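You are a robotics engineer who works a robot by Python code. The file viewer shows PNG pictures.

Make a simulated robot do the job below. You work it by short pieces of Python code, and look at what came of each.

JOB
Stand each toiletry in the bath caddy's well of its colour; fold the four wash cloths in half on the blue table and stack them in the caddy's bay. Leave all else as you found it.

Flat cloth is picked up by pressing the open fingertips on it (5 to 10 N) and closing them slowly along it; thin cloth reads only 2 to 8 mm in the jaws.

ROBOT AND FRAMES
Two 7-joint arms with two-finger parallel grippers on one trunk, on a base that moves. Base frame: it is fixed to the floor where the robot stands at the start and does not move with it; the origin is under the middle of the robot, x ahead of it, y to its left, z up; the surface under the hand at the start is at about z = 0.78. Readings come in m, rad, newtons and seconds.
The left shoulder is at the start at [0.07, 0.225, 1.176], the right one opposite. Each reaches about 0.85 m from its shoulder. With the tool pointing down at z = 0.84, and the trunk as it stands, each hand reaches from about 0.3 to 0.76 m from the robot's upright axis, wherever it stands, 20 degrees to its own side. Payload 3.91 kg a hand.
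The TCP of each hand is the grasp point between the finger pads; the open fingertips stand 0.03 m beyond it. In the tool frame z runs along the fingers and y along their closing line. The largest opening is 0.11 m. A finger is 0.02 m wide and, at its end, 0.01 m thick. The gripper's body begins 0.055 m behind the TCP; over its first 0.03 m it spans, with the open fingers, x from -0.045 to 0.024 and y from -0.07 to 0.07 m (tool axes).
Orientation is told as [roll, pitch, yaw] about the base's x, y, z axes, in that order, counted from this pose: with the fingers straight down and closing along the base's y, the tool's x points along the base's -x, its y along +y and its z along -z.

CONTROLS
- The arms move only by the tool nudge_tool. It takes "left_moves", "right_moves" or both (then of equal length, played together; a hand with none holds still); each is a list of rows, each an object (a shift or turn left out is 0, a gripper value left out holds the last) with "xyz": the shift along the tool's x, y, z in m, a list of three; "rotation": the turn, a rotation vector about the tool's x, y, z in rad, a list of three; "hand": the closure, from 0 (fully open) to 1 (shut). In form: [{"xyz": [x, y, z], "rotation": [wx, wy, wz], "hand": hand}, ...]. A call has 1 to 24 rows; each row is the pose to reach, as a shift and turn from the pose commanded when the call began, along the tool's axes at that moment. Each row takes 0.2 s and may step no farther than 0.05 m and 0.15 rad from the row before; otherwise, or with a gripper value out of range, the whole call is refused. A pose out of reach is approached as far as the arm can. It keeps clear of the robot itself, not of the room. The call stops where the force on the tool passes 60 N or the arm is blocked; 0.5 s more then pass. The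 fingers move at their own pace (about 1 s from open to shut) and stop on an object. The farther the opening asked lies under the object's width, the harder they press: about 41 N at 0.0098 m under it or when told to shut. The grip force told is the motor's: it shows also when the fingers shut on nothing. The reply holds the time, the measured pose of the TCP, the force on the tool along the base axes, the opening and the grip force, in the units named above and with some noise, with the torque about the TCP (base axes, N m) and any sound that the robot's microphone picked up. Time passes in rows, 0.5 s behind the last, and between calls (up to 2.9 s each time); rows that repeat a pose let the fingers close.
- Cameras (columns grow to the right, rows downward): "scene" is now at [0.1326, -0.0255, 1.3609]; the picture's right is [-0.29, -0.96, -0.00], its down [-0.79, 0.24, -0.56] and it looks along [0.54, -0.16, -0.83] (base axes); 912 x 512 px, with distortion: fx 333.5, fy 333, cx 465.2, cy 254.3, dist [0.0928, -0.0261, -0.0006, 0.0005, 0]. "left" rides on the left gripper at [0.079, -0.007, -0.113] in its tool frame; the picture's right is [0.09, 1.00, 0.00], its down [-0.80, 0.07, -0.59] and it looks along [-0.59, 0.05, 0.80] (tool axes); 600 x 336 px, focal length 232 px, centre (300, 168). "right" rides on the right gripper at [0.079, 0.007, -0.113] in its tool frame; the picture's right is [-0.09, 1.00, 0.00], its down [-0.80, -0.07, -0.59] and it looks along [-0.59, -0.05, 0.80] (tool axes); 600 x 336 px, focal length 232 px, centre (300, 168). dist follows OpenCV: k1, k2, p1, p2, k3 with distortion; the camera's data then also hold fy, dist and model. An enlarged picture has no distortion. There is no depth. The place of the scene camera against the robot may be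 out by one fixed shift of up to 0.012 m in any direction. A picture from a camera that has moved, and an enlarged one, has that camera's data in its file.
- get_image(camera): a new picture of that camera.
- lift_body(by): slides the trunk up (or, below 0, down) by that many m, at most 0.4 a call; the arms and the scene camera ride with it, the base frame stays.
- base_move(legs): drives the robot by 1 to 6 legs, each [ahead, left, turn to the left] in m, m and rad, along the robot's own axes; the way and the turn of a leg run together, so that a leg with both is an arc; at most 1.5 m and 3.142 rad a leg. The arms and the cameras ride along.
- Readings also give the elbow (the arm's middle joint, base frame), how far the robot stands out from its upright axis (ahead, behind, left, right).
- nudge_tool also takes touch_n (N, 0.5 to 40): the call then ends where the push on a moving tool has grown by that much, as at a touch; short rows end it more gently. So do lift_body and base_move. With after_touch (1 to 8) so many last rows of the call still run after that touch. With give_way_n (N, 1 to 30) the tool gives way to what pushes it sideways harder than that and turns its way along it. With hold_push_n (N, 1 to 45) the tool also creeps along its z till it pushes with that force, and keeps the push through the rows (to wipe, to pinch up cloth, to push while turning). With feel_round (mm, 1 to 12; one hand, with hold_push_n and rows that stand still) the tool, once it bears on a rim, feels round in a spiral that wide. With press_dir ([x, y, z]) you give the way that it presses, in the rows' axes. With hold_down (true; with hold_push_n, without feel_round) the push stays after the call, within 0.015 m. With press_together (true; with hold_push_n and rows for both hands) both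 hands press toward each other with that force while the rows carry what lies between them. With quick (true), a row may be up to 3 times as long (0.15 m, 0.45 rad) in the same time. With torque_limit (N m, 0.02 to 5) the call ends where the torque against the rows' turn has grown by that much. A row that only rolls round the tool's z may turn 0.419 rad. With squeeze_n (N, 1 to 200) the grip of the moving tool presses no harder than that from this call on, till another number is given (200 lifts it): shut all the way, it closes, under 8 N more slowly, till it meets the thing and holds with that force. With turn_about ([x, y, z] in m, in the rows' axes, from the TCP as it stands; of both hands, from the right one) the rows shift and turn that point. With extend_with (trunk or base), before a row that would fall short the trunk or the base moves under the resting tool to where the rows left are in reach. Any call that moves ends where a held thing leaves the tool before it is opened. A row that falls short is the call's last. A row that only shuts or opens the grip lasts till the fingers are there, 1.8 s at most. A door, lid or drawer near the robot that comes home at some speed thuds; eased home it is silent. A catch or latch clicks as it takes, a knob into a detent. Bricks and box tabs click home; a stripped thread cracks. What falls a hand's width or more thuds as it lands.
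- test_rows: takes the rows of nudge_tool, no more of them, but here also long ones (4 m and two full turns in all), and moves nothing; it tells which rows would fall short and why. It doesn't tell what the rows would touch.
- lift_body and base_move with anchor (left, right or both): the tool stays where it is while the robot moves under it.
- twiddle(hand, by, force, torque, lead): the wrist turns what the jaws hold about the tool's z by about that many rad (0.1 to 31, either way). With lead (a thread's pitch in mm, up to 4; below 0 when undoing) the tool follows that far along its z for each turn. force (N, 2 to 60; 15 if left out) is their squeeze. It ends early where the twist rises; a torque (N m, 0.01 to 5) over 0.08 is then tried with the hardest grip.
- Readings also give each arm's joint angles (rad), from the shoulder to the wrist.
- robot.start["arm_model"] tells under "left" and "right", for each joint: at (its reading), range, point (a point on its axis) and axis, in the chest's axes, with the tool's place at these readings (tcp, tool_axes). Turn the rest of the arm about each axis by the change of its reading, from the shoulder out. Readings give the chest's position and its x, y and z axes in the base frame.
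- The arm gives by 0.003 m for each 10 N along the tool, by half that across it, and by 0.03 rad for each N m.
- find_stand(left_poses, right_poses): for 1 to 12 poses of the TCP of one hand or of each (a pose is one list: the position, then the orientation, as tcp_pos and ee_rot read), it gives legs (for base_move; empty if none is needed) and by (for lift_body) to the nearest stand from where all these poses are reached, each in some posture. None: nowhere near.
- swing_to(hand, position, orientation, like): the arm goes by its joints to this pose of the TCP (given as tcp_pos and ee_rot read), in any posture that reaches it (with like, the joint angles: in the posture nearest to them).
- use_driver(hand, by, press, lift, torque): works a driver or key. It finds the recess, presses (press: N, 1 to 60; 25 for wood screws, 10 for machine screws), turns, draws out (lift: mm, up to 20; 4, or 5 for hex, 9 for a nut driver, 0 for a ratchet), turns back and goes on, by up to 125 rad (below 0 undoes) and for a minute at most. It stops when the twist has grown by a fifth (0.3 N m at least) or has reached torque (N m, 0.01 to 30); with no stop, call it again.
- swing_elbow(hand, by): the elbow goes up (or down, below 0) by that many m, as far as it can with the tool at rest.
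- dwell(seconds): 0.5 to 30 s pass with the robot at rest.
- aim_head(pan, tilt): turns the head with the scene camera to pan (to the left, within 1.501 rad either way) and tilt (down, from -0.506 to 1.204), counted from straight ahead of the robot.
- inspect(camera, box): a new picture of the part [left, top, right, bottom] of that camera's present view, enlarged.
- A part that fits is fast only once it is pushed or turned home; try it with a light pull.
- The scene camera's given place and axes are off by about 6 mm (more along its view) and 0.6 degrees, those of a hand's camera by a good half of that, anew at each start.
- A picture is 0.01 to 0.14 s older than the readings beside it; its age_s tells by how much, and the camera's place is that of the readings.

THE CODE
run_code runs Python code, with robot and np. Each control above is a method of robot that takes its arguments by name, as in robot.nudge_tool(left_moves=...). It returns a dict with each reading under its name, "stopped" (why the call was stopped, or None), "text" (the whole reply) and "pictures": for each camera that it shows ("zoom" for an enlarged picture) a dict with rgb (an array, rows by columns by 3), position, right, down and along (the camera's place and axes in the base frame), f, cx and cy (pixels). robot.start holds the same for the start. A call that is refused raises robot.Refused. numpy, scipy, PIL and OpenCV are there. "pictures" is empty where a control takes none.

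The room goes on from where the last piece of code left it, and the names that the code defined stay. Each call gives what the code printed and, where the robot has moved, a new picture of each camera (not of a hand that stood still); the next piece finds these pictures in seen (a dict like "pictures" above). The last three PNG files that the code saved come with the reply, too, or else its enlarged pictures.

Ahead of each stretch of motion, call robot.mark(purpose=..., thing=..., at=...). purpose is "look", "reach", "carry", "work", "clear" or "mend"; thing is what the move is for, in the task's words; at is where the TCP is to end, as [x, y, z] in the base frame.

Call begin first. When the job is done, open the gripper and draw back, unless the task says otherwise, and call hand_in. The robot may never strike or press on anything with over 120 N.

Request:
begin()

```text
The code runs in /workdir/runs/start0.
clock: 0.0
left_tcp_pos: [0.3751, 0.0237, 1.0221]
left_ee_rot: [0.002, 0.002, 0.002]
left_ft_force: [0.0, 0.0, 0.0]
left_torque: [0.0, 0.0, 0.0]
left_finger_gap: 0.1099
left_grip_force: 0.0
left_joint angles: [2.702, 0.099, -2.334, 2.098, -0.517, 0.723, -2.763]
left_elbow: [0.21, 0.24, 1.442]
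right_tcp_pos: [0.4109, -0.3032, 0.9938]
right_ee_rot: [0.002, 0.002, -0.002]
right_ft_force: [0.0, 0.0, 0.0]
right_torque: [0.0, 0.0, 0.0]
right_finger_gap: 0.1099
right_grip_force: 0.0
right_joint angles: [2.484, 1.049, -2.379, 2.077, -1.395, 0.367, 2.456]
right_elbow: [0.18, -0.478, 1.295]
trunk travel left (down, up): [-0.671, 0.269]
robot x, y, heading: [0.0008, -0.0037, 0.0]
stands out: [0.46, 0.26, 0.31, 0.56]
chest position: [0.0039, -0.0017, 1.1763]
chest axes: [[1.0, 0.0, -0.0033], [0.0, 1.0, 0.0015], [0.0033, -0.0015, 1.0]]
head pan, tilt: [-0.293, 0.972]
at 0 s; pictures: scene, right, left
```

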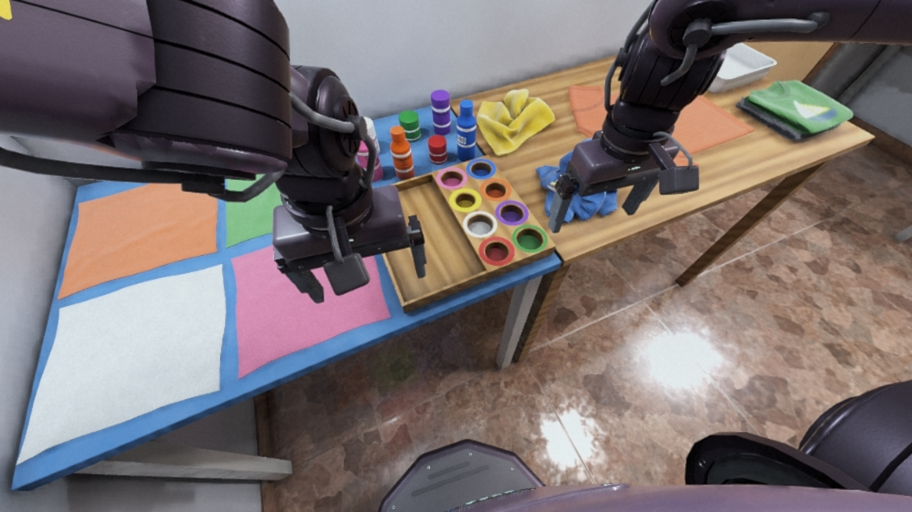

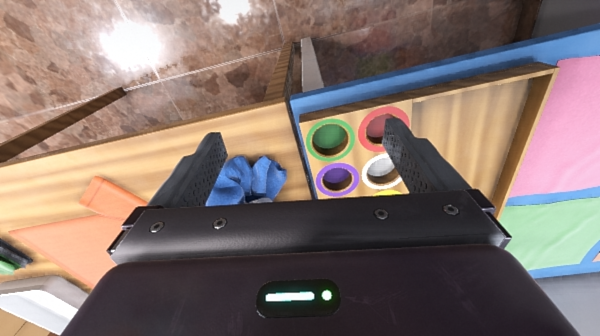

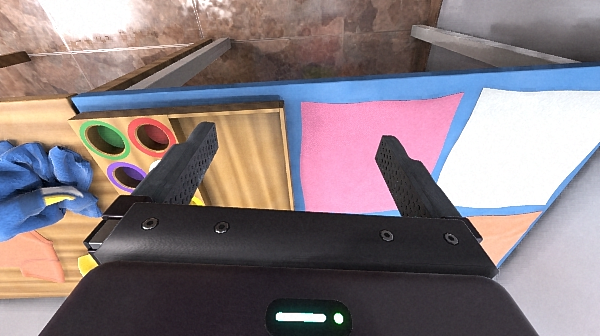

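```python
import json
s=robot.start
for k,v in s.items():
    if k=='pictures':
        for c,p in v.items():
            print(c,{kk:(vv if kk!='rgb' else vv.shape) for kk,vv in p.items()})
    else: print(k,v)
r=robot.inspect(camera='scene',box=[340,70,580,205])
print({kk:(vv if kk!='rgb' else vv.shape) for kk,vv in r['pictures']['zoom'].items()})
r=robot.inspect(camera='scene',box=[360,150,600,330])
```

```text
stopped None
text clock: 0.0
left_tcp_pos: [0.3751, 0.0237, 1.0221]
left_ee_rot: [0.002, 0.002, 0.002]
left_ft_force: [0.0, 0.0, 0.0]
left_torque: [0.0, 0.0, 0.0]
left_finger_gap: 0.1099
left_grip_force: 0.0
left_joint angles: [2.702, 0.099, -2.334, 2.098, -0.517, 0.723, -2.763]
left_elbow: [0.21, 0.24, 1.442]
right_tcp_pos: [0.4109, -0.3032, 0.9938]
right_ee_rot: [0.002, 0.002, -0.002]
right_ft_force: [0.0, 0.0, 0.0]
right_torque: [0.0, 0.0, 0.0]
right_finger_gap: 0.1099
right_grip_force: 0.0
right_joint angles: [2.484, 1.049, -2.379, 2.077, -1.395, 0.367, 2.456]
right_elbow: [0.18, -0.478, 1.295]
trunk travel left (down, up): [-0.671, 0.269]
robot x, y, heading: [0.0008, -0.0037, 0.0]
stands out: [0.46, 0.26, 0.31, 0.56]
chest position: [0.0039, -0.0017, 1.1763]
chest axes: [[1.0, 0.0, -0.0033], [0.0, 1.0, 0.0015], [0.0033, -0.0015, 1.0]]
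head pan, tilt: [-0.293, 0.972]
clock 0.0
left_tcp_pos [0.3751, 0.0237, 1.0221]
left_ee_rot [0.002, 0.002, 0.002]
left_ft_force [0.0, 0.0, 0.0]
left_torque [0.0, 0.0, 0.0]
left_finger_gap 0.1099
left_grip_force 0.0
left_joint angles [2.702, 0.099, -2.334, 2.098, -0.517, 0.723, -2.763]
left_elbow [0.21, 0.24, 1.442]
right_tcp_pos [0.4109, -0.3032, 0.9938]
right_ee_rot [0.002, 0.002, -0.002]
right_ft_force [0.0, 0.0, 0.0]
right_torque [0.0, 0.0, 0.0]
right_finger_gap 0.1099
right_grip_force 0.0
right_joint angles [2.484, 1.049, -2.379, 2.077, -1.395, 0.367, 2.456]
right_elbow [0.18, -0.478, 1.295]
trunk travel left (down, up) [-0.671, 0.269]
robot x, y, heading [0.0008, -0.0037, 0.0]
stands out [0.46, 0.26, 0.31, 0.56]
chest position [0.0039, -0.0017, 1.1763]
chest axes [[1.0, 0.0, -0.0033], [0.0, 1.0, 0.0015], [0.0033, -0.0015, 1.0]]
head pan, tilt [-0.293, 0.972]
scene {'position': array([ 0.1326, -0.0255,  1.3609]), 'right': array([-2.884e-01, -9.575e-01, -4.000e-04]), 'down': array([-0.7925,  0.239 , -0.5611]), 'along': array([ 0.5374, -0.1615, -0.8277]), 'f': 333.5, 'cx': 465.2, 'cy': 254.3, 'fy': 333.0, 'dist': array([ 0.0928, -0.0261, -0.0006,  0.0005,  0.    ]), 'model': 'radial', 'age_s': 0.017, 'rgb': (512, 912, 3)}
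right {'position': array([ 0.3334, -0.2964,  1.1073]), 'right': array([8.95e-02, 9.96e-01, 3.00e-04]), 'down': array([ 0.8026, -0.0723,  0.5921]), 'along': array([ 0.5897, -0.0528, -0.8059]), 'f': 231.9, 'cx': 300.0, 'cy': 168.0, 'age_s': 0.017, 'rgb': (336, 600, 3)}
left {'position': array([0.2963, 0.0161, 1.1341]), 'right': array([-0.0886,  0.9961,  0.0011]), 'down': array([0.802 , 0.0707, 0.5931]), 'along': array([ 0.5906,  0.0535, -0.8052]), 'f': 231.9, 'cx': 300.0, 'cy': 168.0, 'age_s': 0.03, 'rgb': (336, 600, 3)}
arm_model {'left': {'at': [2.70194, 0.09896, -2.3342, 2.09771, -0.51679, 0.72257, -2.76338], 'range': [[-1.15192, 2.96706], [-0.40143, 2.56563], [-2.56563, 2.56563], [0.03491, 2.51327], [-1.46608, 1.46608], [-2.00713, 2.00713], [-3.00197, 3.00197]], 'point': [[0.0661, 0.1567, 0.0002], [0.0661, 0.2267, 0.0001], [0.104, 0.2357, 0.0812], [0.2054, 0.2424, 0.2661], [0.3208, 0.0453, 0.0944], [0.3673, 0.027, 0.0384], [0.3676, 0.0269, -0.0166]], 'axis': [[0.0, -1.0, 0.0015], [-0.9063, 0.0006, 0.4226], [-0.4205, -0.1001, -0.9018], [0.6259, 0.6875, -0.3682], [-0.6937, 0.2751, -0.6656], [0.3681, 0.9298, 0.0006], [-0.0055, 0.0016, 1.0]], 'slides': [False, False, False, False, False, False, False], 'tcp': [0.3683, 0.0267, -0.1516], 'tool_axes': [[-1.0, -0.0013, -0.0055], [-0.0013, 1.0, -0.0016], [0.0055, -0.0016, -1.0]]}, 'right': {'at': [2.48291, 1.04929, -2.37906, 2.07677, -1.39417, 0.36669, 2.45585], 'range': [[-1.15192, 2.96706], [-0.40143, 2.56563], [-2.56563, 2.56563], [0.03491, 2.51327], [-1.46608, 1.46608], [-2.00713, 2.00713], [-3.00197, 3.00197]], 'point': [[0.0661, -0.1533, 0.0006], [0.0661, -0.2233, 0.0007], [0.0934, -0.3013, 0.0364], [0.1759, -0.4764, 0.1203], [0.3823, -0.2827, 0.0812], [0.4034, -0.2999, 0.0113], [0.4037, -0.3, -0.0437]], 'axis': [[0.0, -1.0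, 0.0015], [0.7929, -0.0009, -0.6094], [0.3036, -0.8665, 0.3962], [-0.1656, 0.3615, 0.9175], [0.7203, -0.5912, 0.3629], [0.634, 0.7733, 0.0012], [0.0044, -0.002, -1.0]], 'slides': [False, False, False, False, False, False, False], 'tcp': [0.4043, -0.3003, -0.1787], 'tool_axes': [[-1.0, 0.001, -0.0044], [0.001, 1.0, -0.002], [0.0044, -0.002, -1.0]]}}
{'position': array([ 0.1326, -0.0255,  1.3609]), 'right': array([-2.884e-01, -9.575e-01, -4.000e-04]), 'down': array([-0.7925,  0.239 , -0.5611]), 'along': array([ 0.5374, -0.1615, -0.8277]), 'f': 1284.2, 'cx': 475.6, 'cy': 697.0, 'age_s': 0.017, 'rgb': (514, 912, 3)}
at 0 s; pictures: 002_zoom.png, 003_zoom.png
```

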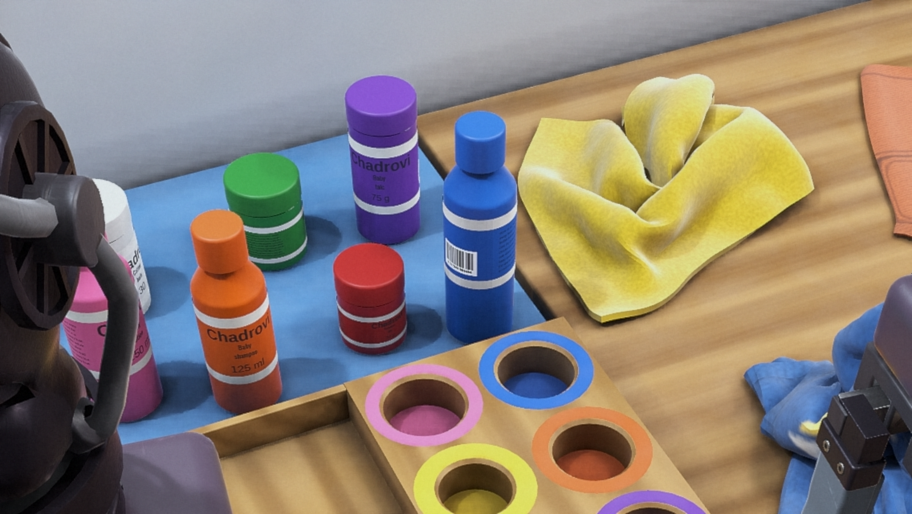

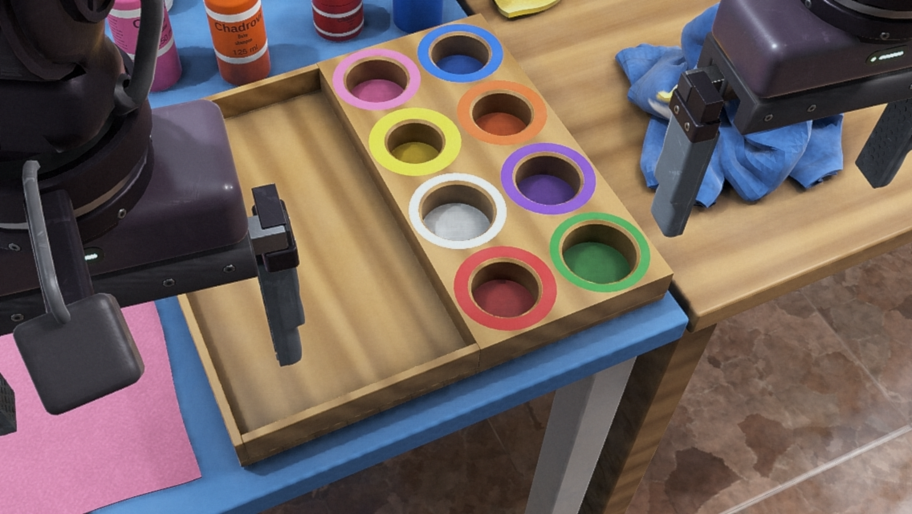

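```python
import cv2
from PIL import Image, ImageDraw
from scipy.spatial.transform import Rotation as Rot
np.set_printoptions(precision=4,suppress=True,linewidth=160)
def ray(p,u,v):
    fx=p['f']; fy=p.get('fy',fx)
    if p.get('dist') is not None:
        K=np.array([[fx,0,p['cx']],[0,fy,p['cy']],[0,0,1.]])
        x,y=cv2.undistortPointsIter(np.array([[[u,v]]],float),K,np.array(p['dist'],float),None,None,(3,100,1e-10))[0,0]
    else:
        x=(u-p['cx'])/fx; y=(v-p['cy'])/fy
    d=x*np.array(p['right'])+y*np.array(p['down'])+np.array(p['along'])
    return np.array(p['position'],float),d/np.linalg.norm(d)
def onz(p,u,v,z):
    o,d=ray(p,u,v); return o+d*(z-o[2])/d[2]
def proj(p,P):
    P=np.atleast_2d(np.array(P,float))-np.array(p['position'])
    X=P@np.array(p['right']);Y=P@np.array(p['down']);Z=P@np.array(p['along'])
    x=X/Z;y=Y/Z
    if p.get('dist') is not None:
        k1,k2,p1,p2,k3=p['dist']; r2=x*x+y*y; k=1+k1*r2+k2*r2**2+k3*r2**3
        x,y=x*k+2*p1*x*y+p2*(r2+2*x*x), y*k+p1*(r2+2*y*y)+2*p2*x*y
    return np.stack([p['cx']+p['f']*x,p['cy']+p.get('fy',p['f'])*y],1)
def tri(obs):
    A=np.zeros((3,3));b=np.zeros(3);rs=[]
    for p,u,v in obs:
        o,d=ray(p,u,v);M=np.eye(3)-np.outer(d,d);A+=M;b+=M@o;rs.append((M,o))
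    X=np.linalg.solve(A,b)
    return X,[round(float(np.linalg.norm(M@(X-o))),4) for M,o in rs]
def ortho(p,x0,x1,y0,y1,z,res=0.001,grid=0.05):
    xs=np.arange(x1,x0,-res);ys=np.arange(y1,y0,-res)
    XX,YY=np.meshgrid(xs,ys,indexing='ij')
    uv=proj(p,np.stack([XX.ravel(),YY.ravel(),np.full(XX.size,z)],1)).astype(np.float32)
    im=cv2.remap(p['rgb'],uv[:,0].reshape(XX.shape),uv[:,1].reshape(XX.shape),cv2.INTER_CUBIC)
    im=np.ascontiguousarray(im)
    if grid:
        for x in np.arange(np.ceil(x0/grid)*grid,x1,grid):
            r=int(round((x1-x)/res)); cv2.line(im,(0,r),(12,r),(255,255,0),1); cv2.putText(im,f'{x:.2f}',(14,r+4),0,0.4,(255,255,0),1)
            for y in np.arange(np.ceil(y0/grid)*grid,y1,grid):
                c=int(round((y1-y)/res)); cv2.drawMarker(im,(c,r),(0,0,0),cv2.MARKER_CROSS,5,1)
        for y in np.arange(np.ceil(y0/grid)*grid,y1,grid):
            c=int(round((y1-y)/res)); cv2.line(im,(c,0),(c,12),(255,255,0),1); cv2.putText(im,f'{y:.2f}',(c-15,24),0,0.4,(255,255,0),1)
    return im
def save(im,n): Image.fromarray(im).save(n)
P0=robot.start['pictures']
save(ortho(P0['scene'],0.2,0.9,-0.4,0.8,0.78),'o_scene.png')
save(ortho(P0['left'],0.2,0.9,-0.4,0.8,0.78),'o_left.png')
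save(ortho(P0['right'],0.2,0.9,-0.4,0.8,0.78),'o_right.png')
print(tri([(P0['scene'],390,318),(P0['left'],301,101)]))
print(tri([(P0['scene'],239,378),(P0['left'],464,92)]))
print(tri([(P0['scene'],220,390),(P0['left'],484,87)]))
print(tri([(P0['scene'],530,239),(P0['left'],105,139),(P0['right'],330,139)]))
print(tri([(P0['scene'],496,251),(P0['left'],153,136),(P0['right'],385,129)]))
```

```text
(array([0.4439, 0.0367, 0.7234]), [0.0058, 0.0058])
(array([0.4006, 0.3057, 0.7397]), [0.0006, 0.0006])
(array([0.3885, 0.3322, 0.7426]), [0.001, 0.001])
(array([ 0.495 , -0.2693,  0.8155]), [0.0088, 0.0048, 0.004])
(array([ 0.4851, -0.1934,  0.8159]), [0.0074, 0.0028, 0.0046])
at 0 s; pictures: o_scene.png, o_left.png, o_right.png
```

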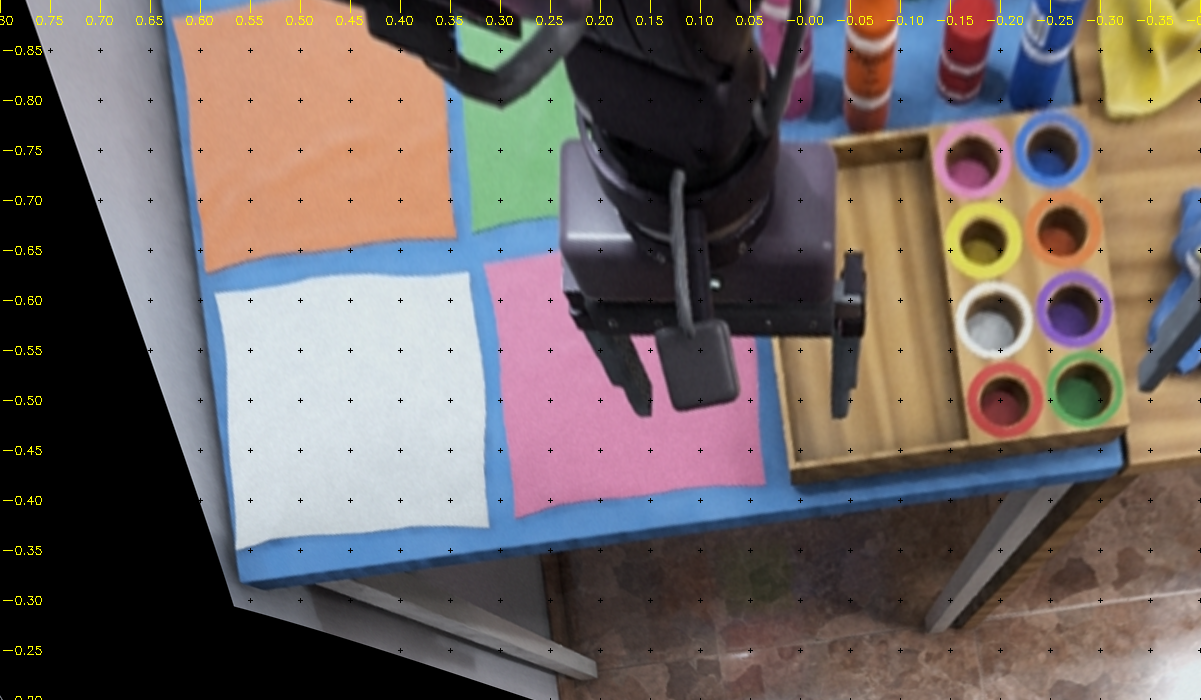

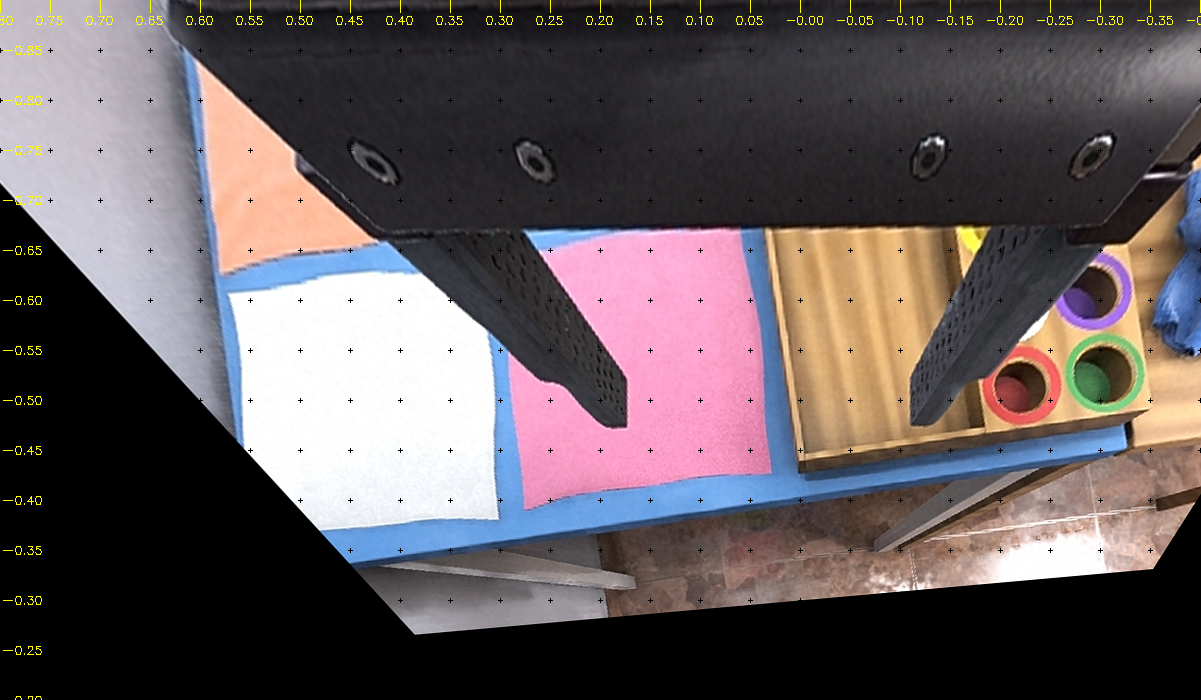

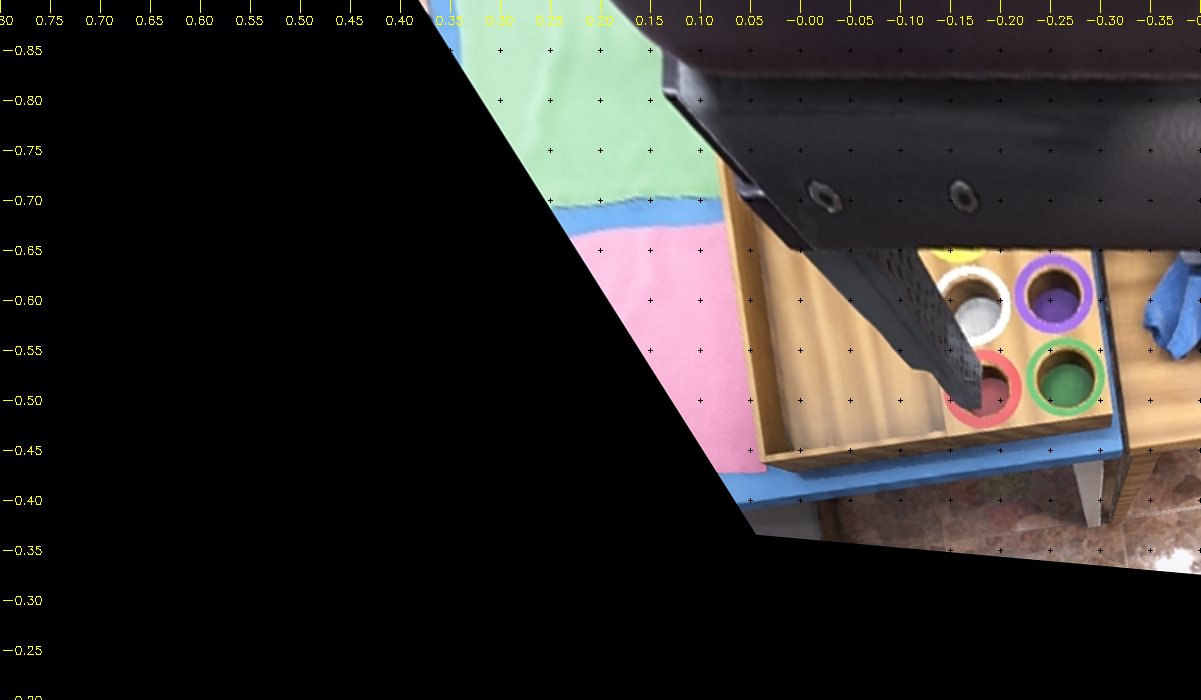

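```python
def zoom(cam,box):
    return robot.inspect(camera=cam,box=[int(round(b)) for b in box])['pictures']['zoom']
Z0={}
Z0['s_wells']=zoom('scene',[385,155,600,275])
Z0['s_toi']=zoom('scene',[340,80,520,182])
Z0['s_left']=zoom('scene',[0,170,420,500])
Z0['s_mid']=zoom('scene',[200,200,560,400])
Z0['r_wells']=zoom('right',[270,85,470,200])
Z0['r_right']=zoom('right',[400,20,600,290])
Z0['l_wells']=zoom('left',[50,85,250,200])
Z0['l_mid']=zoom('left',[240,70,520,230])
for k,v in Z0.items(): print(k,v['rgb'].shape,v['f'],v['cx'],v['cy'],v['position'])
save(Z0['s_wells']['rgb'],'a.png');save(Z0['r_wells']['rgb'],'b.png');save(Z0['l_wells']['rgb'],'c.png')
```

```text
s_wells (514, 912, 3) 1430.3 342.3 423.8 [ 0.1326 -0.0255  1.3609]
s_toi (514, 912, 3) 1711.7 632.8 877.0 [ 0.1326 -0.0255  1.3609]
s_left (514, 912, 3) 534.7 710.5 134.3 [ 0.1326 -0.0255  1.3609]
s_mid (514, 912, 3) 869.9 664.5 140.6 [ 0.1326 -0.0255  1.3609]
r_wells (336, 600, 3) 677.6 95.5 242.5 [ 0.3334 -0.2964  1.1073]
r_right (336, 600, 3) 288.6 226.7 184.2 [ 0.3334 -0.2964  1.1073]
l_wells (336, 600, 3) 677.6 738.3 242.5 [0.2963 0.0161 1.1341]
l_mid (336, 600, 3) 487.0 132.0 205.8 [0.2963 0.0161 1.1341]
at 0 s; pictures: a.png, b.png, c.png
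```

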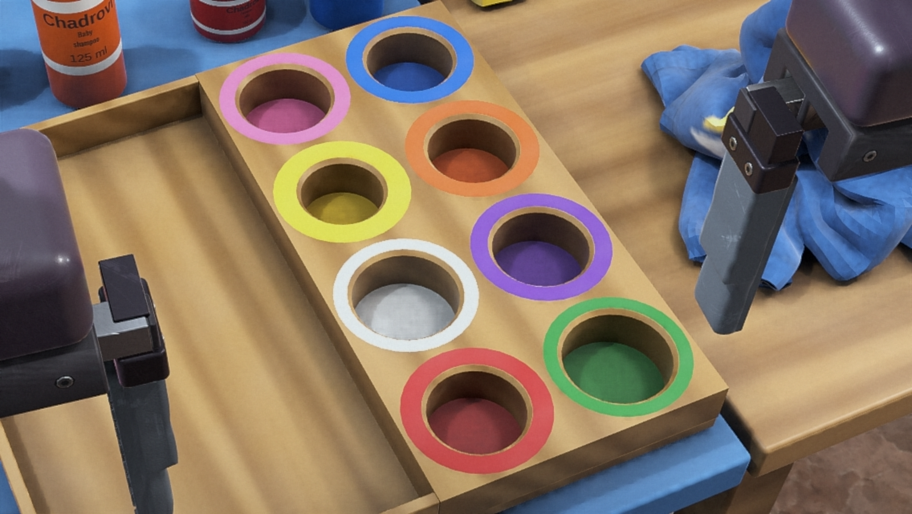

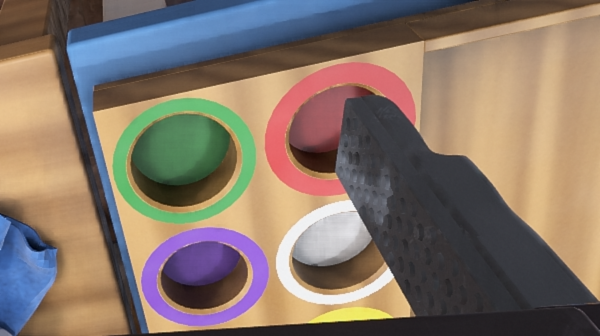

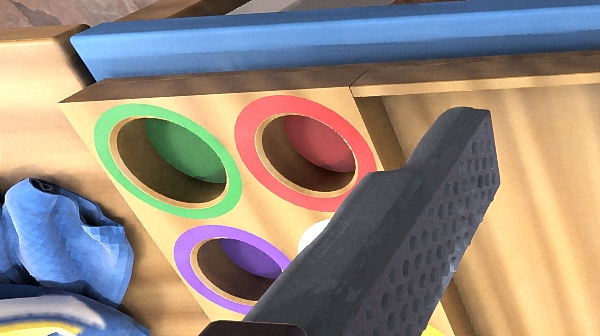

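```python
from scipy.optimize import least_squares
def samp(p,P):
    uv=proj(p,P).astype(np.float32)
    im=cv2.GaussianBlur(p['rgb'].astype(np.float32),(0,0),0.7)
    return cv2.remap(im,uv[:,0].reshape(1,-1),uv[:,1].reshape(1,-1),cv2.INTER_LINEAR)[0]
def circ_edge(p,c,z,r0,dr=0.003,n=90,it=2,arc=(0,2*np.pi)):
    c=np.array(c[:2],float);r=r0
    for k in range(it):
        th=np.linspace(arc[0],arc[1],n,endpoint=False);rs=np.linspace(r-dr,r+dr,41)
        P=np.stack([c[0]+np.outer(np.cos(th),rs),c[1]+np.outer(np.sin(th),rs),np.full((n,41),z)],-1)
        S=samp(p,P.reshape(-1,3)).reshape(n,41,3)
        g=np.linalg.norm(S[:,2:]-S[:,:-2],axis=2);i=g.argmax(1)+1
        pts=P[np.arange(n),i,:2]
        f=least_squares(lambda x:np.linalg.norm(pts-x[:2],axis=1)-x[2],[c[0],c[1],r],loss='cauchy',f_scale=0.0003)
        c=f.x[:2];r=f.x[2];dr=max(dr*0.5,0.0012)
    res=np.abs(f.fun)
    return np.array([c[0],c[1],z]),r,float(np.median(res)),float((res<0.0006).mean())
zc=0.815
wpx={'pink':(285,98),'blue':(409,58),'yellow':(342,191),'orange':(472,147),'white':(406,294),'purple':(541,246),'red':(477,409),'green':(618,355)}
W0={}
for k,(u,v) in wpx.items():
    c=onz(Z0['s_wells'],u,v,zc); o=circ_edge(Z0['s_wells'],c,zc,0.0355,it=3); W0[k]=o[0]; print(k,o)
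R0={};L0={}
for k,(u,v) in {'green':(184,162),'red':(341,130),'purple':(205,278),'white':(343,254)}.items():
    c=onz(Z0['r_wells'],u,v,zc); o=circ_edge(Z0['r_wells'],c,zc,0.0355,it=3); R0[k]=o[0];print('r',k,o)
for k,(u,v) in {'green':(168,163),'red':(306,156),'purple':(243,277)}.items():
    c=onz(Z0['l_wells'],u,v,zc); o=circ_edge(Z0['l_wells'],c,zc,0.0355,dr=0.004,it=3); L0[k]=o[0];print('l',k,o)
for k in L0:
    print(k,tri([(Z0['r_wells'],*proj(Z0['r_wells'],R0[k])[0]),(Z0['l_wells'],*proj(Z0['l_wells'],L0[k])[0])]))
```

```text
pink (array([ 0.7024, -0.1639,  0.815 ]), np.float64(0.035796875112746165), 0.00011495777822855685, 0.9777777777777777)
blue (array([ 0.7121, -0.2389,  0.815 ]), np.float64(0.03561270237238326), 0.00011008556366389269, 0.9888888888888889)
yellow (array([ 0.6273, -0.174 ,  0.815 ]), np.float64(0.03576321790468149), 0.00012195593834331622, 1.0)
orange (array([ 0.6372, -0.2489,  0.815 ]), np.float64(0.03565018077077282), 0.00012123859802121162, 0.9777777777777777)
white (array([ 0.5523, -0.1841,  0.815 ]), np.float64(0.03582018883890608), 8.018626916044685e-05, 1.0)
purple (array([ 0.5622, -0.259 ,  0.815 ]), np.float64(0.03565493196464094), 0.00011244087849601736, 1.0)
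red (array([ 0.4772, -0.1942,  0.815 ]), np.float64(0.035654671733900106), 8.101019421132005e-05, 1.0)
green (array([ 0.4872, -0.2692,  0.815 ]), np.float64(0.035594230464162574), 8.143421724411334e-05, 1.0)
r green (array([ 0.5034, -0.268 ,  0.815 ]), np.float64(0.035255633039907724), 7.2050077732453e-05, 1.0)
r red (array([ 0.4929, -0.1938,  0.815 ]), np.float64(0.0352958305727617), 9.411591463127922e-05, 0.8555555555555555)
r purple (array([ 0.5779, -0.2575,  0.815 ]), np.float64(0.03539968170331676), 0.00010843184809689738, 1.0)
r white (array([ 0.5675, -0.1833,  0.815 ]), np.float64(0.03553973153744169), 0.00017854849720476754, 0.8333333333333334)
l green (array([ 0.505 , -0.2725,  0.815 ]), np.float64(0.03556209095598913), 0.00014239269786106915, 0.9888888888888889)
l red (array([ 0.4938, -0.1976,  0.815 ]), np.float64(0.035550201706013744), 0.0001473866685572367, 0.8555555555555555)
l purple (array([ 0.5794, -0.2612,  0.815 ]), np.float64(0.03549253605955417), 0.00018844562841525275, 0.8111111111111111)
green (array([ 0.5015, -0.2683,  0.8193]), [0.0005, 0.0005])
red (array([ 0.4912, -0.1951,  0.8187]), [0.0003, 0.0003])
purple (array([ 0.5756, -0.2579,  0.8185]), [0.0005, 0.0005])
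at 0 s; pictures: none, as the robot has not moved
```

```python
p=Z0['s_wells']
for k in wpx:
    th=np.linspace(-1,1,40);rs=np.arange(0.015,0.038,0.0001)
    c=W0[k]
    P=np.stack([c[0]+np.outer(np.cos(th),rs),c[1]+np.outer(np.sin(th),rs),np.full((40,len(rs)),zc)],-1)
    S=samp(p,P.reshape(-1,3)).reshape(40,len(rs),3).mean(0)
    g=np.linalg.norm(S[2:]-S[:-2],axis=1)
    from scipy.signal import find_peaks
    i,_=find_peaks(g,height=5,distance=8)
    print(k,rs[i+1]*0.035/0.0357)
save(Z0['s_toi']['rgb'],'a.png');save(Z0['s_left']['rgb'],'b.png')
def R_of(rot):
    return Rot.from_euler('xyz',rot).as_matrix()@np.diag([-1.,1,-1])
cur=dict(robot.start)
r=robot.test_rows(left_moves=[{'xyz':[0.03,0.25,0]}])
print(r['text'])
```

```text
pink [0.0225 0.0268 0.0351]
blue [0.0211 0.0259 0.035 ]
yellow [0.0191 0.0232 0.035 ]
orange [0.021]
white [0.0242 0.0281 0.0351]
purple [0.0221 0.0264 0.035 ]
red [0.0216 0.0247 0.0256 0.0349]
green [0.0242 0.0284 0.0349]
left hand would fall short: row 1 (row 1: joint 3, 7 at its end (1 is at the shoulder); short by 0.143 m and 0.0 rad; another posture of the arm reaches the last pose; with extend_with the robot looks for a place from which the rows are in reach)
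at 0 s; pictures: scene, a.png, b.png
```

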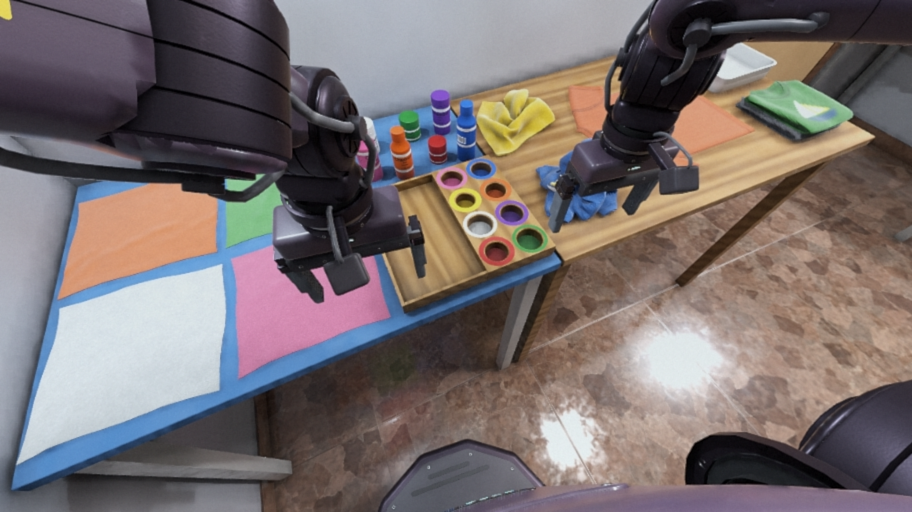

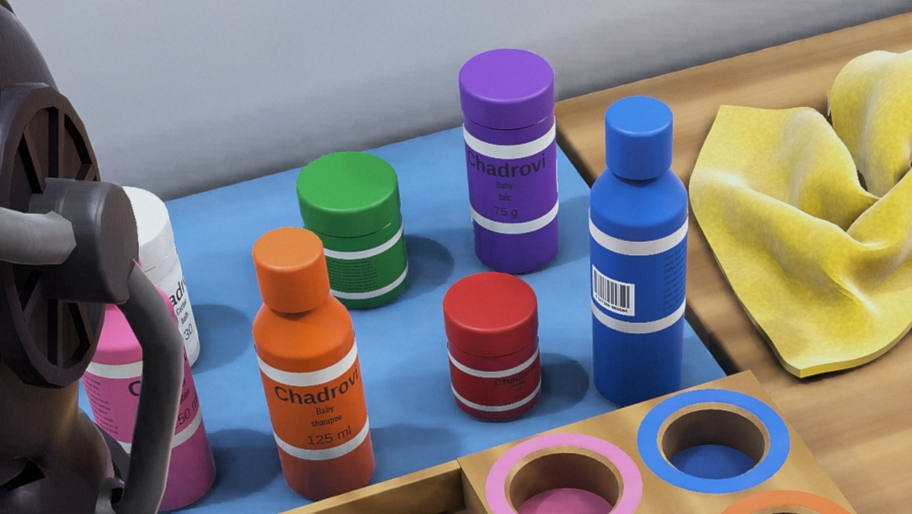

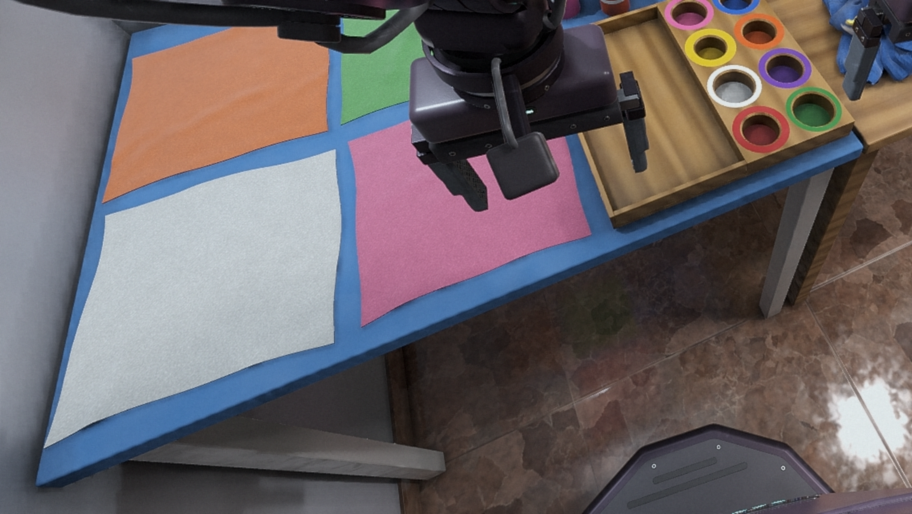

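```python
AM=robot.start['arm_model']
def fk(side,q):
    m=AM[side];Rm=np.eye(3);t=np.zeros(3);pts=[];axs=[]
    for i in range(7):
        a=np.array(m['axis'][i]);a=a/np.linalg.norm(a);pt=np.array(m['point'][i])
        pts.append(Rm@pt+t);axs.append(Rm@a)
        Ri=Rot.from_rotvec(a*(q[i]-m['at'][i])).as_matrix()
        t=t+Rm@(pt-Ri@pt);Rm=Rm@Ri
    return Rm@np.array(m['tcp'])+t, Rm@np.array(m['tool_axes']).T, np.array(pts),np.array(axs)
def ik(side,P,Rt,q0,w=0.002,margin=0.05):
    rg=np.array(AM[side]['range'])
    def f(q):
        p,Rm,_,_=fk(side,q)
        return np.r_[p-P,0.3*Rot.from_matrix(Rm@Rt.T).as_rotvec(),w*(q-q0)]
    o=least_squares(f,np.clip(q0,rg[:,0]+margin+1e-3,rg[:,1]-margin-1e-3),bounds=(rg[:,0]+margin,rg[:,1]-margin),max_nfev=60)
    return o.x,np.linalg.norm(o.fun[:6])
def Rz(a): return Rot.from_euler('z',a).as_matrix()
D0=np.diag([-1.,1,-1])
print(fk('left',AM['left']['at'])[:2])
p=Z0['s_left']
print('baseboard',onz(p,418,505,0),onz(p,403,350,0))
print('leg foot L',onz(p,445,465,0),'R',onz(p,772,316,0))
for n,(u,v) in {'FL':(37,484),'BL':(131,33),'FR':(862,143)}.items(): print(n,onz(p,u,v,0.78))
p=Z0['s_toi']
print('back edge',onz(p,170,200,.78),onz(p,550,104,.78))
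for n,(u,v) in {'orange':(328,499),'red':(497,421),'blue':(638,408),'green':(363,308),'purple':(517,273),'pink':(180,510)}.items(): print(n,onz(p,u,v,.78))
rng=np.random.default_rng(0)
for side,P in (('left',[0.35,0.28,-0.17]),('right',[0.70,-0.25,-0.3]),('right',[0.32,-0.3,-0.3])):
    rg=np.array(AM[side]['range']);sols=[]
    for k in range(25):
        q,e=ik(side,np.array(P),D0,rng.uniform(rg[:,0],rg[:,1]),w=1e-4)
        if e<0.002: sols.append(q)
    print(side,P)
    for q in sorted(sols,key=lambda q:q[0]): print(np.round(q,2),np.round(fk(side,q)[2][3],2))
```

```text
(array([ 0.3683,  0.0267, -0.1516]), array([[-1.    , -0.0013,  0.0055],
       [-0.0013,  1.    , -0.0016],
       [-0.0055, -0.0016, -1.    ]]))
baseboard [0.2956 0.5652 0.    ] [0.6279 0.6016 0.    ]
leg foot L [0.3533 0.5095 0.    ] R [ 0.4465 -0.2799  0.    ]
FL [0.3186 0.5587 0.78  ]
BL [0.9384 0.644  0.78  ]
FR [ 0.4399 -0.3232  0.78  ]
back edge [ 1.0234 -0.0228  0.78  ] [ 1.0523 -0.2512  0.78  ]
orange [ 0.7631 -0.0616  0.78  ]
red [ 0.7933 -0.1533  0.78  ]
blue [ 0.7822 -0.2236  0.78  ]
green [ 0.8994 -0.1071  0.78  ]
purple [ 0.9044 -0.1925  0.78  ]
pink [0.7762 0.0078 0.78  ]
left [0.35, 0.28, -0.17]
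[-0.27  2.22  0.41  2.32 -1.16  0.49  2.65] [0.13 0.46 0.18]
[-0.21  2.32  0.31  2.33 -1.04  0.52  2.68] [0.13 0.44 0.2 ]
[-0.2   2.34  0.29  2.34 -1.01  0.53  2.68] [0.13 0.44 0.2 ]
[-0.18  2.36  0.27  2.34 -0.98  0.54  2.69] [0.12 0.43 0.21]
[ 2.72  1.06 -2.52  2.31 -1.35  0.43  2.62] [0.15 0.48 0.14]
[ 2.72  1.06 -2.52  2.31 -1.35  0.43  2.62] [0.15 0.48 0.14]
right [0.7, -0.25, -0.3]
[ 1.13 -0.   -0.03  0.49  0.45 -1.63 -0.43] [ 0.35 -0.22 -0.11]
right [0.32, -0.3, -0.3]
[-0.52  2.18  0.14  2.35 -0.89  0.08  2.59] [ 0.17 -0.47  0.14]
[-0.49  2.52 -0.04  2.37 -0.52  0.14  2.69] [ 0.2  -0.4   0.21]
[-0.49  2.51 -0.04  2.37 -0.53  0.14  2.69] [ 0.2  -0.4   0.21]
[ 1.8   1.39 -1.97  2.31 -1.42 -0.08  2.48] [ 0.14 -0.52  0.01]
[ 1.8   1.39 -1.97  2.31 -1.42 -0.08  2.48] [ 0.14 -0.52  0.01]
[ 1.84  1.39 -2.02  2.31 -1.41 -0.08  2.48] [ 0.14 -0.51  0.01]
[ 1.99  1.37 -2.17  2.31 -1.37 -0.07  2.48] [ 0.14 -0.51  0.02]
at 0 s; pictures: none, as the robot has not moved
```

```python
TH=np.radians(8.0)
def T2B(u,v,z): return np.array([u*np.cos(TH)-v*np.sin(TH),u*np.sin(TH)+v*np.cos(TH),z])
def B2T(P): P=np.array(P,float); return P@Rz(TH)
for poses in ([list(T2B(0.92,-0.24,0.85))+[0,0,TH]],[list(T2B(0.92,-0.24,0.85))+[0,0,TH],list(T2B(0.46,-0.26,0.85))+[0,0,TH]],[list(T2B(1.0,-0.1,0.85))+[0,0,TH]],[list(T2B(1.05,0.1,0.85))+[0,0,TH]],[list(T2B(1.12,0.1,0.85))+[0,0,TH]]):
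    r=robot.find_stand(right_poses=[[float(x) for x in p] for p in poses])
    print(r['text'])
p=Z0['s_toi']
off=np.array([0.015,0,0])
for n,(ub,vb),(ut,vt),rad in [('orange',(328,499),(287,246),.019),('red',(497,421),(490,302),.0195),('blue',(638,408),(638,115),.019),('green',(363,308),(347,181),.022),('purple',(517,273),(506,74),.02)]:
    b=onz(p,ub,vb,.78);d=b-p['position'];d[2]=0;d/=np.linalg.norm(d);c=b+d*rad
    o,dd=ray(p,ut,vt);t=((c-o)[:2]@dd[:2])/(dd[:2]@dd[:2]);top=o+t*dd
    print(n,B2T(top+off),top[2]-.78)
```

```text
legs: [[0.375, 0.075, 0.0]]
by: 0.0
legs: [[0.375, 0.075, 0.0], [0.0, 0.0, 0.262]]
by: 0.1
legs: [[0.375, 0.15, 0.0], [0.0, 0.0, 0.262]]
by: 0.0
legs: [[0.375, 0.15, 0.0], [0.0, 0.0, 0.524]]
by: -0.1
legs: [[0.3, 0.15, 0.0], [0.0, 0.0, 1.047]]
by: -0.1
orange [ 0.7798 -0.1768  0.907 ] 0.12697125756003758
red [ 0.7971 -0.272   0.8361] 0.056070360644328354
blue [ 0.7757 -0.3401  0.9269] 0.14689248450814563
green [ 0.9115 -0.2405  0.8402] 0.060211389677491955
purple [ 0.902  -0.3265  0.8811] 0.10105753709158449
at 0 s; pictures: scene
```

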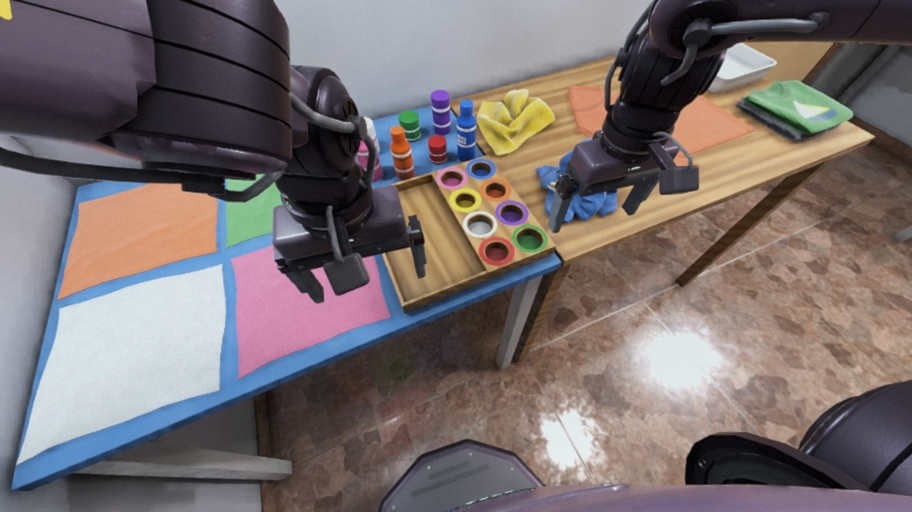

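```python
def chestpose(P_t,Rt_t,st):
    # table-frame pose -> chest frame, st=(u,v,heading rel. table,chest z)
    Rr=Rz(st[2]);return (np.array(P_t)-np.array([st[0],st[1],st[3]]))@Rr, Rr.T@Rt_t
def marg(side,q):
    rg=np.array(AM[side]['range']);return np.minimum(q-rg[:,0],rg[:,1]-q)
qr=np.array(AM['right']['at']);qd=np.array([0.6,0.5,-0.3,1.3,0.3,-1.6,-0.3])
keys=[(0.776,-0.34,0.93),(0.776,-0.34,1.0),(0.915,-0.24,0.84),(0.915,-0.1,0.87),(0.915,-0.1,1.0),(0.905,-0.33,0.88),(0.905,-0.33,1.03),(0.686,-0.336,0.93),(0.461,-0.262,0.85),(0.461,-0.262,0.92),(0.536,-0.262,0.95)]
for st in [(0.24,0.0,0,1.176),(0.24,0.05,0,1.22)]:
  for name,q0 in (('out',qr),('down',qd)):
    print(st,name)
    for k in keys:
        P,Rt=chestpose(k,D0,st);q,e=ik('right',P,Rt,q0,w=0.003)
        print(k,round(e,4),np.round(q,2),np.round(fk('right',q)[2][3],2))
```

```text
(0.24, 0.0, 0, 1.176) out
(0.776, -0.34, 0.93) 0.0001 [ 2.13  0.75 -2.43  1.48 -1.15  0.44  2.22] [ 0.27 -0.42  0.11]
(0.776, -0.34, 1.0) 0.0001 [ 2.26  0.72 -2.43  1.46 -1.28  0.54  2.17] [ 0.26 -0.41  0.14]
(0.915, -0.24, 0.84) 0.0042 [ 1.54  0.05 -2.52  0.36 -1.07  0.85  2.13] [ 0.37 -0.23 -0.02]
(0.915, -0.1, 0.87) 0.0111 [ 1.6  -0.17 -2.52  0.38 -1.1   0.87  2.34] [ 0.36 -0.16 -0.01]
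(0.915, -0.1, 1.0) 0.016 [ 1.86 -0.16 -2.52  0.49 -1.27  0.99  2.25] [ 0.35 -0.16  0.07]
(0.905, -0.33, 0.88) 0.0022 [ 1.63  0.21 -2.52  0.41 -1.14  0.86  1.94] [ 0.36 -0.27  0.  ]
(0.905, -0.33, 1.03) 0.0159 [ 1.92  0.23 -2.52  0.51 -1.42  0.9   1.77] [ 0.35 -0.28  0.09]
(0.686, -0.336, 0.93) 0.0 [ 2.3   1.01 -2.46  1.87 -1.23  0.28  2.32] [ 0.2  -0.47  0.1 ]
(0.461, -0.262, 0.85) 0.0335 [ 1.01  1.42 -1.39  2.46 -1.42 -0.29  2.58] [ 0.12 -0.52 -0.03]
(0.461, -0.262, 0.92) 0.0639 [ 2.25  1.35 -2.35  2.46 -1.42  0.11  2.63] [ 0.14 -0.51  0.04]
(0.536, -0.262, 0.95) 0.0098 [ 2.41  1.23 -2.33  2.46 -1.42  0.22  2.71] [ 0.15 -0.5   0.08]
(0.24, 0.0, 0, 1.176) down
(0.776, -0.34, 0.93) 0.0579 [ 0.47  0.11  0.22  1.6   0.   -1.96 -0.24] [ 0.22 -0.26 -0.25]
(0.776, -0.34, 1.0) 0.1001 [ 0.55  0.13  0.21  1.62  0.   -1.96 -0.24] [ 0.24 -0.27 -0.24]
(0.915, -0.24, 0.84) 0.0001 [ 0.92  0.01 -0.03  0.76  0.26 -1.68 -0.24] [ 0.32 -0.23 -0.16]
(0.915, -0.1, 0.87) 0.0001 [ 0.99 -0.19 -0.16  0.69  0.31 -1.7  -0.06] [ 0.32 -0.17 -0.14]
(0.915, -0.1, 1.0) 0.002 [ 1.14 -0.17 -0.15  0.8   0.17 -1.96  0.06] [ 0.34 -0.17 -0.1 ]
(0.905, -0.33, 0.88) 0.0001 [ 0.93  0.14  0.04  0.84  0.25 -1.78 -0.38] [ 0.32 -0.27 -0.16]
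(0.905, -0.33, 1.03) 0.0233 [ 1.22  0.17  0.05  0.74  0.04 -1.96 -0.21] [ 0.35 -0.27 -0.08]
(0.686, -0.336, 0.93) 0.0801 [ 0.12  0.04  0.29  2.03  0.   -1.96 -0.29] [ 0.12 -0.24 -0.29]
(0.461, -0.262, 0.85) 0.0414 [-0.51  0.75 -0.38  2.46  1.37 -1.96 -0.61] [-0.03 -0.42 -0.2 ]
(0.461, -0.262, 0.92) 0.1031 [-0.53  0.1   0.08  2.46  0.36 -1.96 -0.35] [-0.07 -0.26 -0.27]
(0.536, -0.262, 0.95) 0.0984 [-0.36 -0.06  0.15  2.46  0.   -1.96 -0.17] [-0.02 -0.21 -0.29]
(0.24, 0.05, 0, 1.22) out
(0.776, -0.34, 0.93) 0.0001 [ 2.05  0.79 -2.5   1.39 -1.06  0.43  2.12] [ 0.27 -0.43  0.09]
(0.776, -0.34, 1.0) 0.0001 [ 2.2   0.79 -2.5   1.4  -1.19  0.5   2.07] [ 0.25 -0.43  0.12]
(0.915, -0.24, 0.84) 0.011 [ 1.44  0.12 -2.52  0.3  -0.98  0.83  2.09] [ 0.36 -0.25 -0.05]
(0.915, -0.1, 0.87) 0.0088 [ 1.51 -0.1  -2.52  0.34 -1.04  0.83  2.29] [ 0.36 -0.18 -0.03]
(0.915, -0.1, 1.0) 0.0067 [ 1.77 -0.08 -2.52  0.45 -1.25  0.94  2.18] [ 0.36 -0.19  0.05]
(0.905, -0.33, 0.88) 0.0113 [ 1.51  0.26 -2.52  0.31 -1.05  0.86  1.9 ] [ 0.36 -0.29 -0.03]
(0.905, -0.33, 1.03) 0.0165 [ 1.8   0.28 -2.52  0.4  -1.38  0.89  1.68] [ 0.35 -0.29  0.05]
(0.686, -0.336, 0.93) 0.0 [ 2.21  1.09 -2.52  1.77 -1.17  0.21  2.16] [ 0.2  -0.48  0.08]
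(0.461, -0.262, 0.85) 0.0001 [ 2.    1.73 -2.52  2.45 -1.28 -0.43  2.25] [ 0.04 -0.52 -0.03]
(0.461, -0.262, 0.92) 0.0329 [ 1.48  1.69 -1.74  2.46 -1.42 -0.14  2.33] [ 0.05 -0.52 -0.  ]
(0.536, -0.262, 0.95) 0.0102 [ 2.42  1.41 -2.52  2.4  -1.42  0.01  2.5 ] [ 0.12 -0.52  0.04]
(0.24, 0.05, 0, 1.22) down
(0.776, -0.34, 0.93) 0.0246 [ 0.48  0.16  0.3   1.5   0.   -1.96 -0.34] [ 0.22 -0.28 -0.25]
(0.776, -0.34, 1.0) 0.0678 [ 0.55  0.18  0.29  1.53  0.   -1.96 -0.34] [ 0.24 -0.28 -0.24]
(0.915, -0.24, 0.84) 0.0001 [ 0.93  0.07  0.06  0.6   0.17 -1.54 -0.26] [ 0.32 -0.25 -0.16]
(0.915, -0.1, 0.87) 0.0001 [ 0.94 -0.12 -0.1   0.68  0.27 -1.62 -0.11] [ 0.32 -0.19 -0.16]
(0.915, -0.1, 1.0) 0.0001 [ 1.05 -0.09 -0.18  0.86  0.34 -1.93 -0.16] [ 0.34 -0.19 -0.13]
(0.905, -0.33, 0.88) 0.0001 [ 0.96  0.2   0.13  0.66  0.16 -1.63 -0.39] [ 0.32 -0.28 -0.15]
(0.905, -0.33, 1.03) 0.0001 [ 1.1   0.24  0.03  0.83  0.23 -1.95 -0.44] [ 0.33 -0.3  -0.11]
(0.686, -0.336, 0.93) 0.049 [ 0.16  0.07  0.4   1.9   0.   -1.96 -0.41] [ 0.13 -0.25 -0.29]
(0.461, -0.262, 0.85) 0.0004 [-0.72  0.31  0.04  2.46  1.03 -1.88 -0.83] [-0.11 -0.32 -0.23]
(0.461, -0.262, 0.92) 0.0557 [-0.6   0.12  0.22  2.46  0.62 -1.96 -0.7 ] [-0.08 -0.26 -0.26]
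(0.536, -0.262, 0.95) 0.0589 [-0.37 -0.14  0.34  2.46  0.01 -1.96 -0.37] [-0.02 -0.19 -0.28]
at 0 s; pictures: none, as the robot has not moved
```

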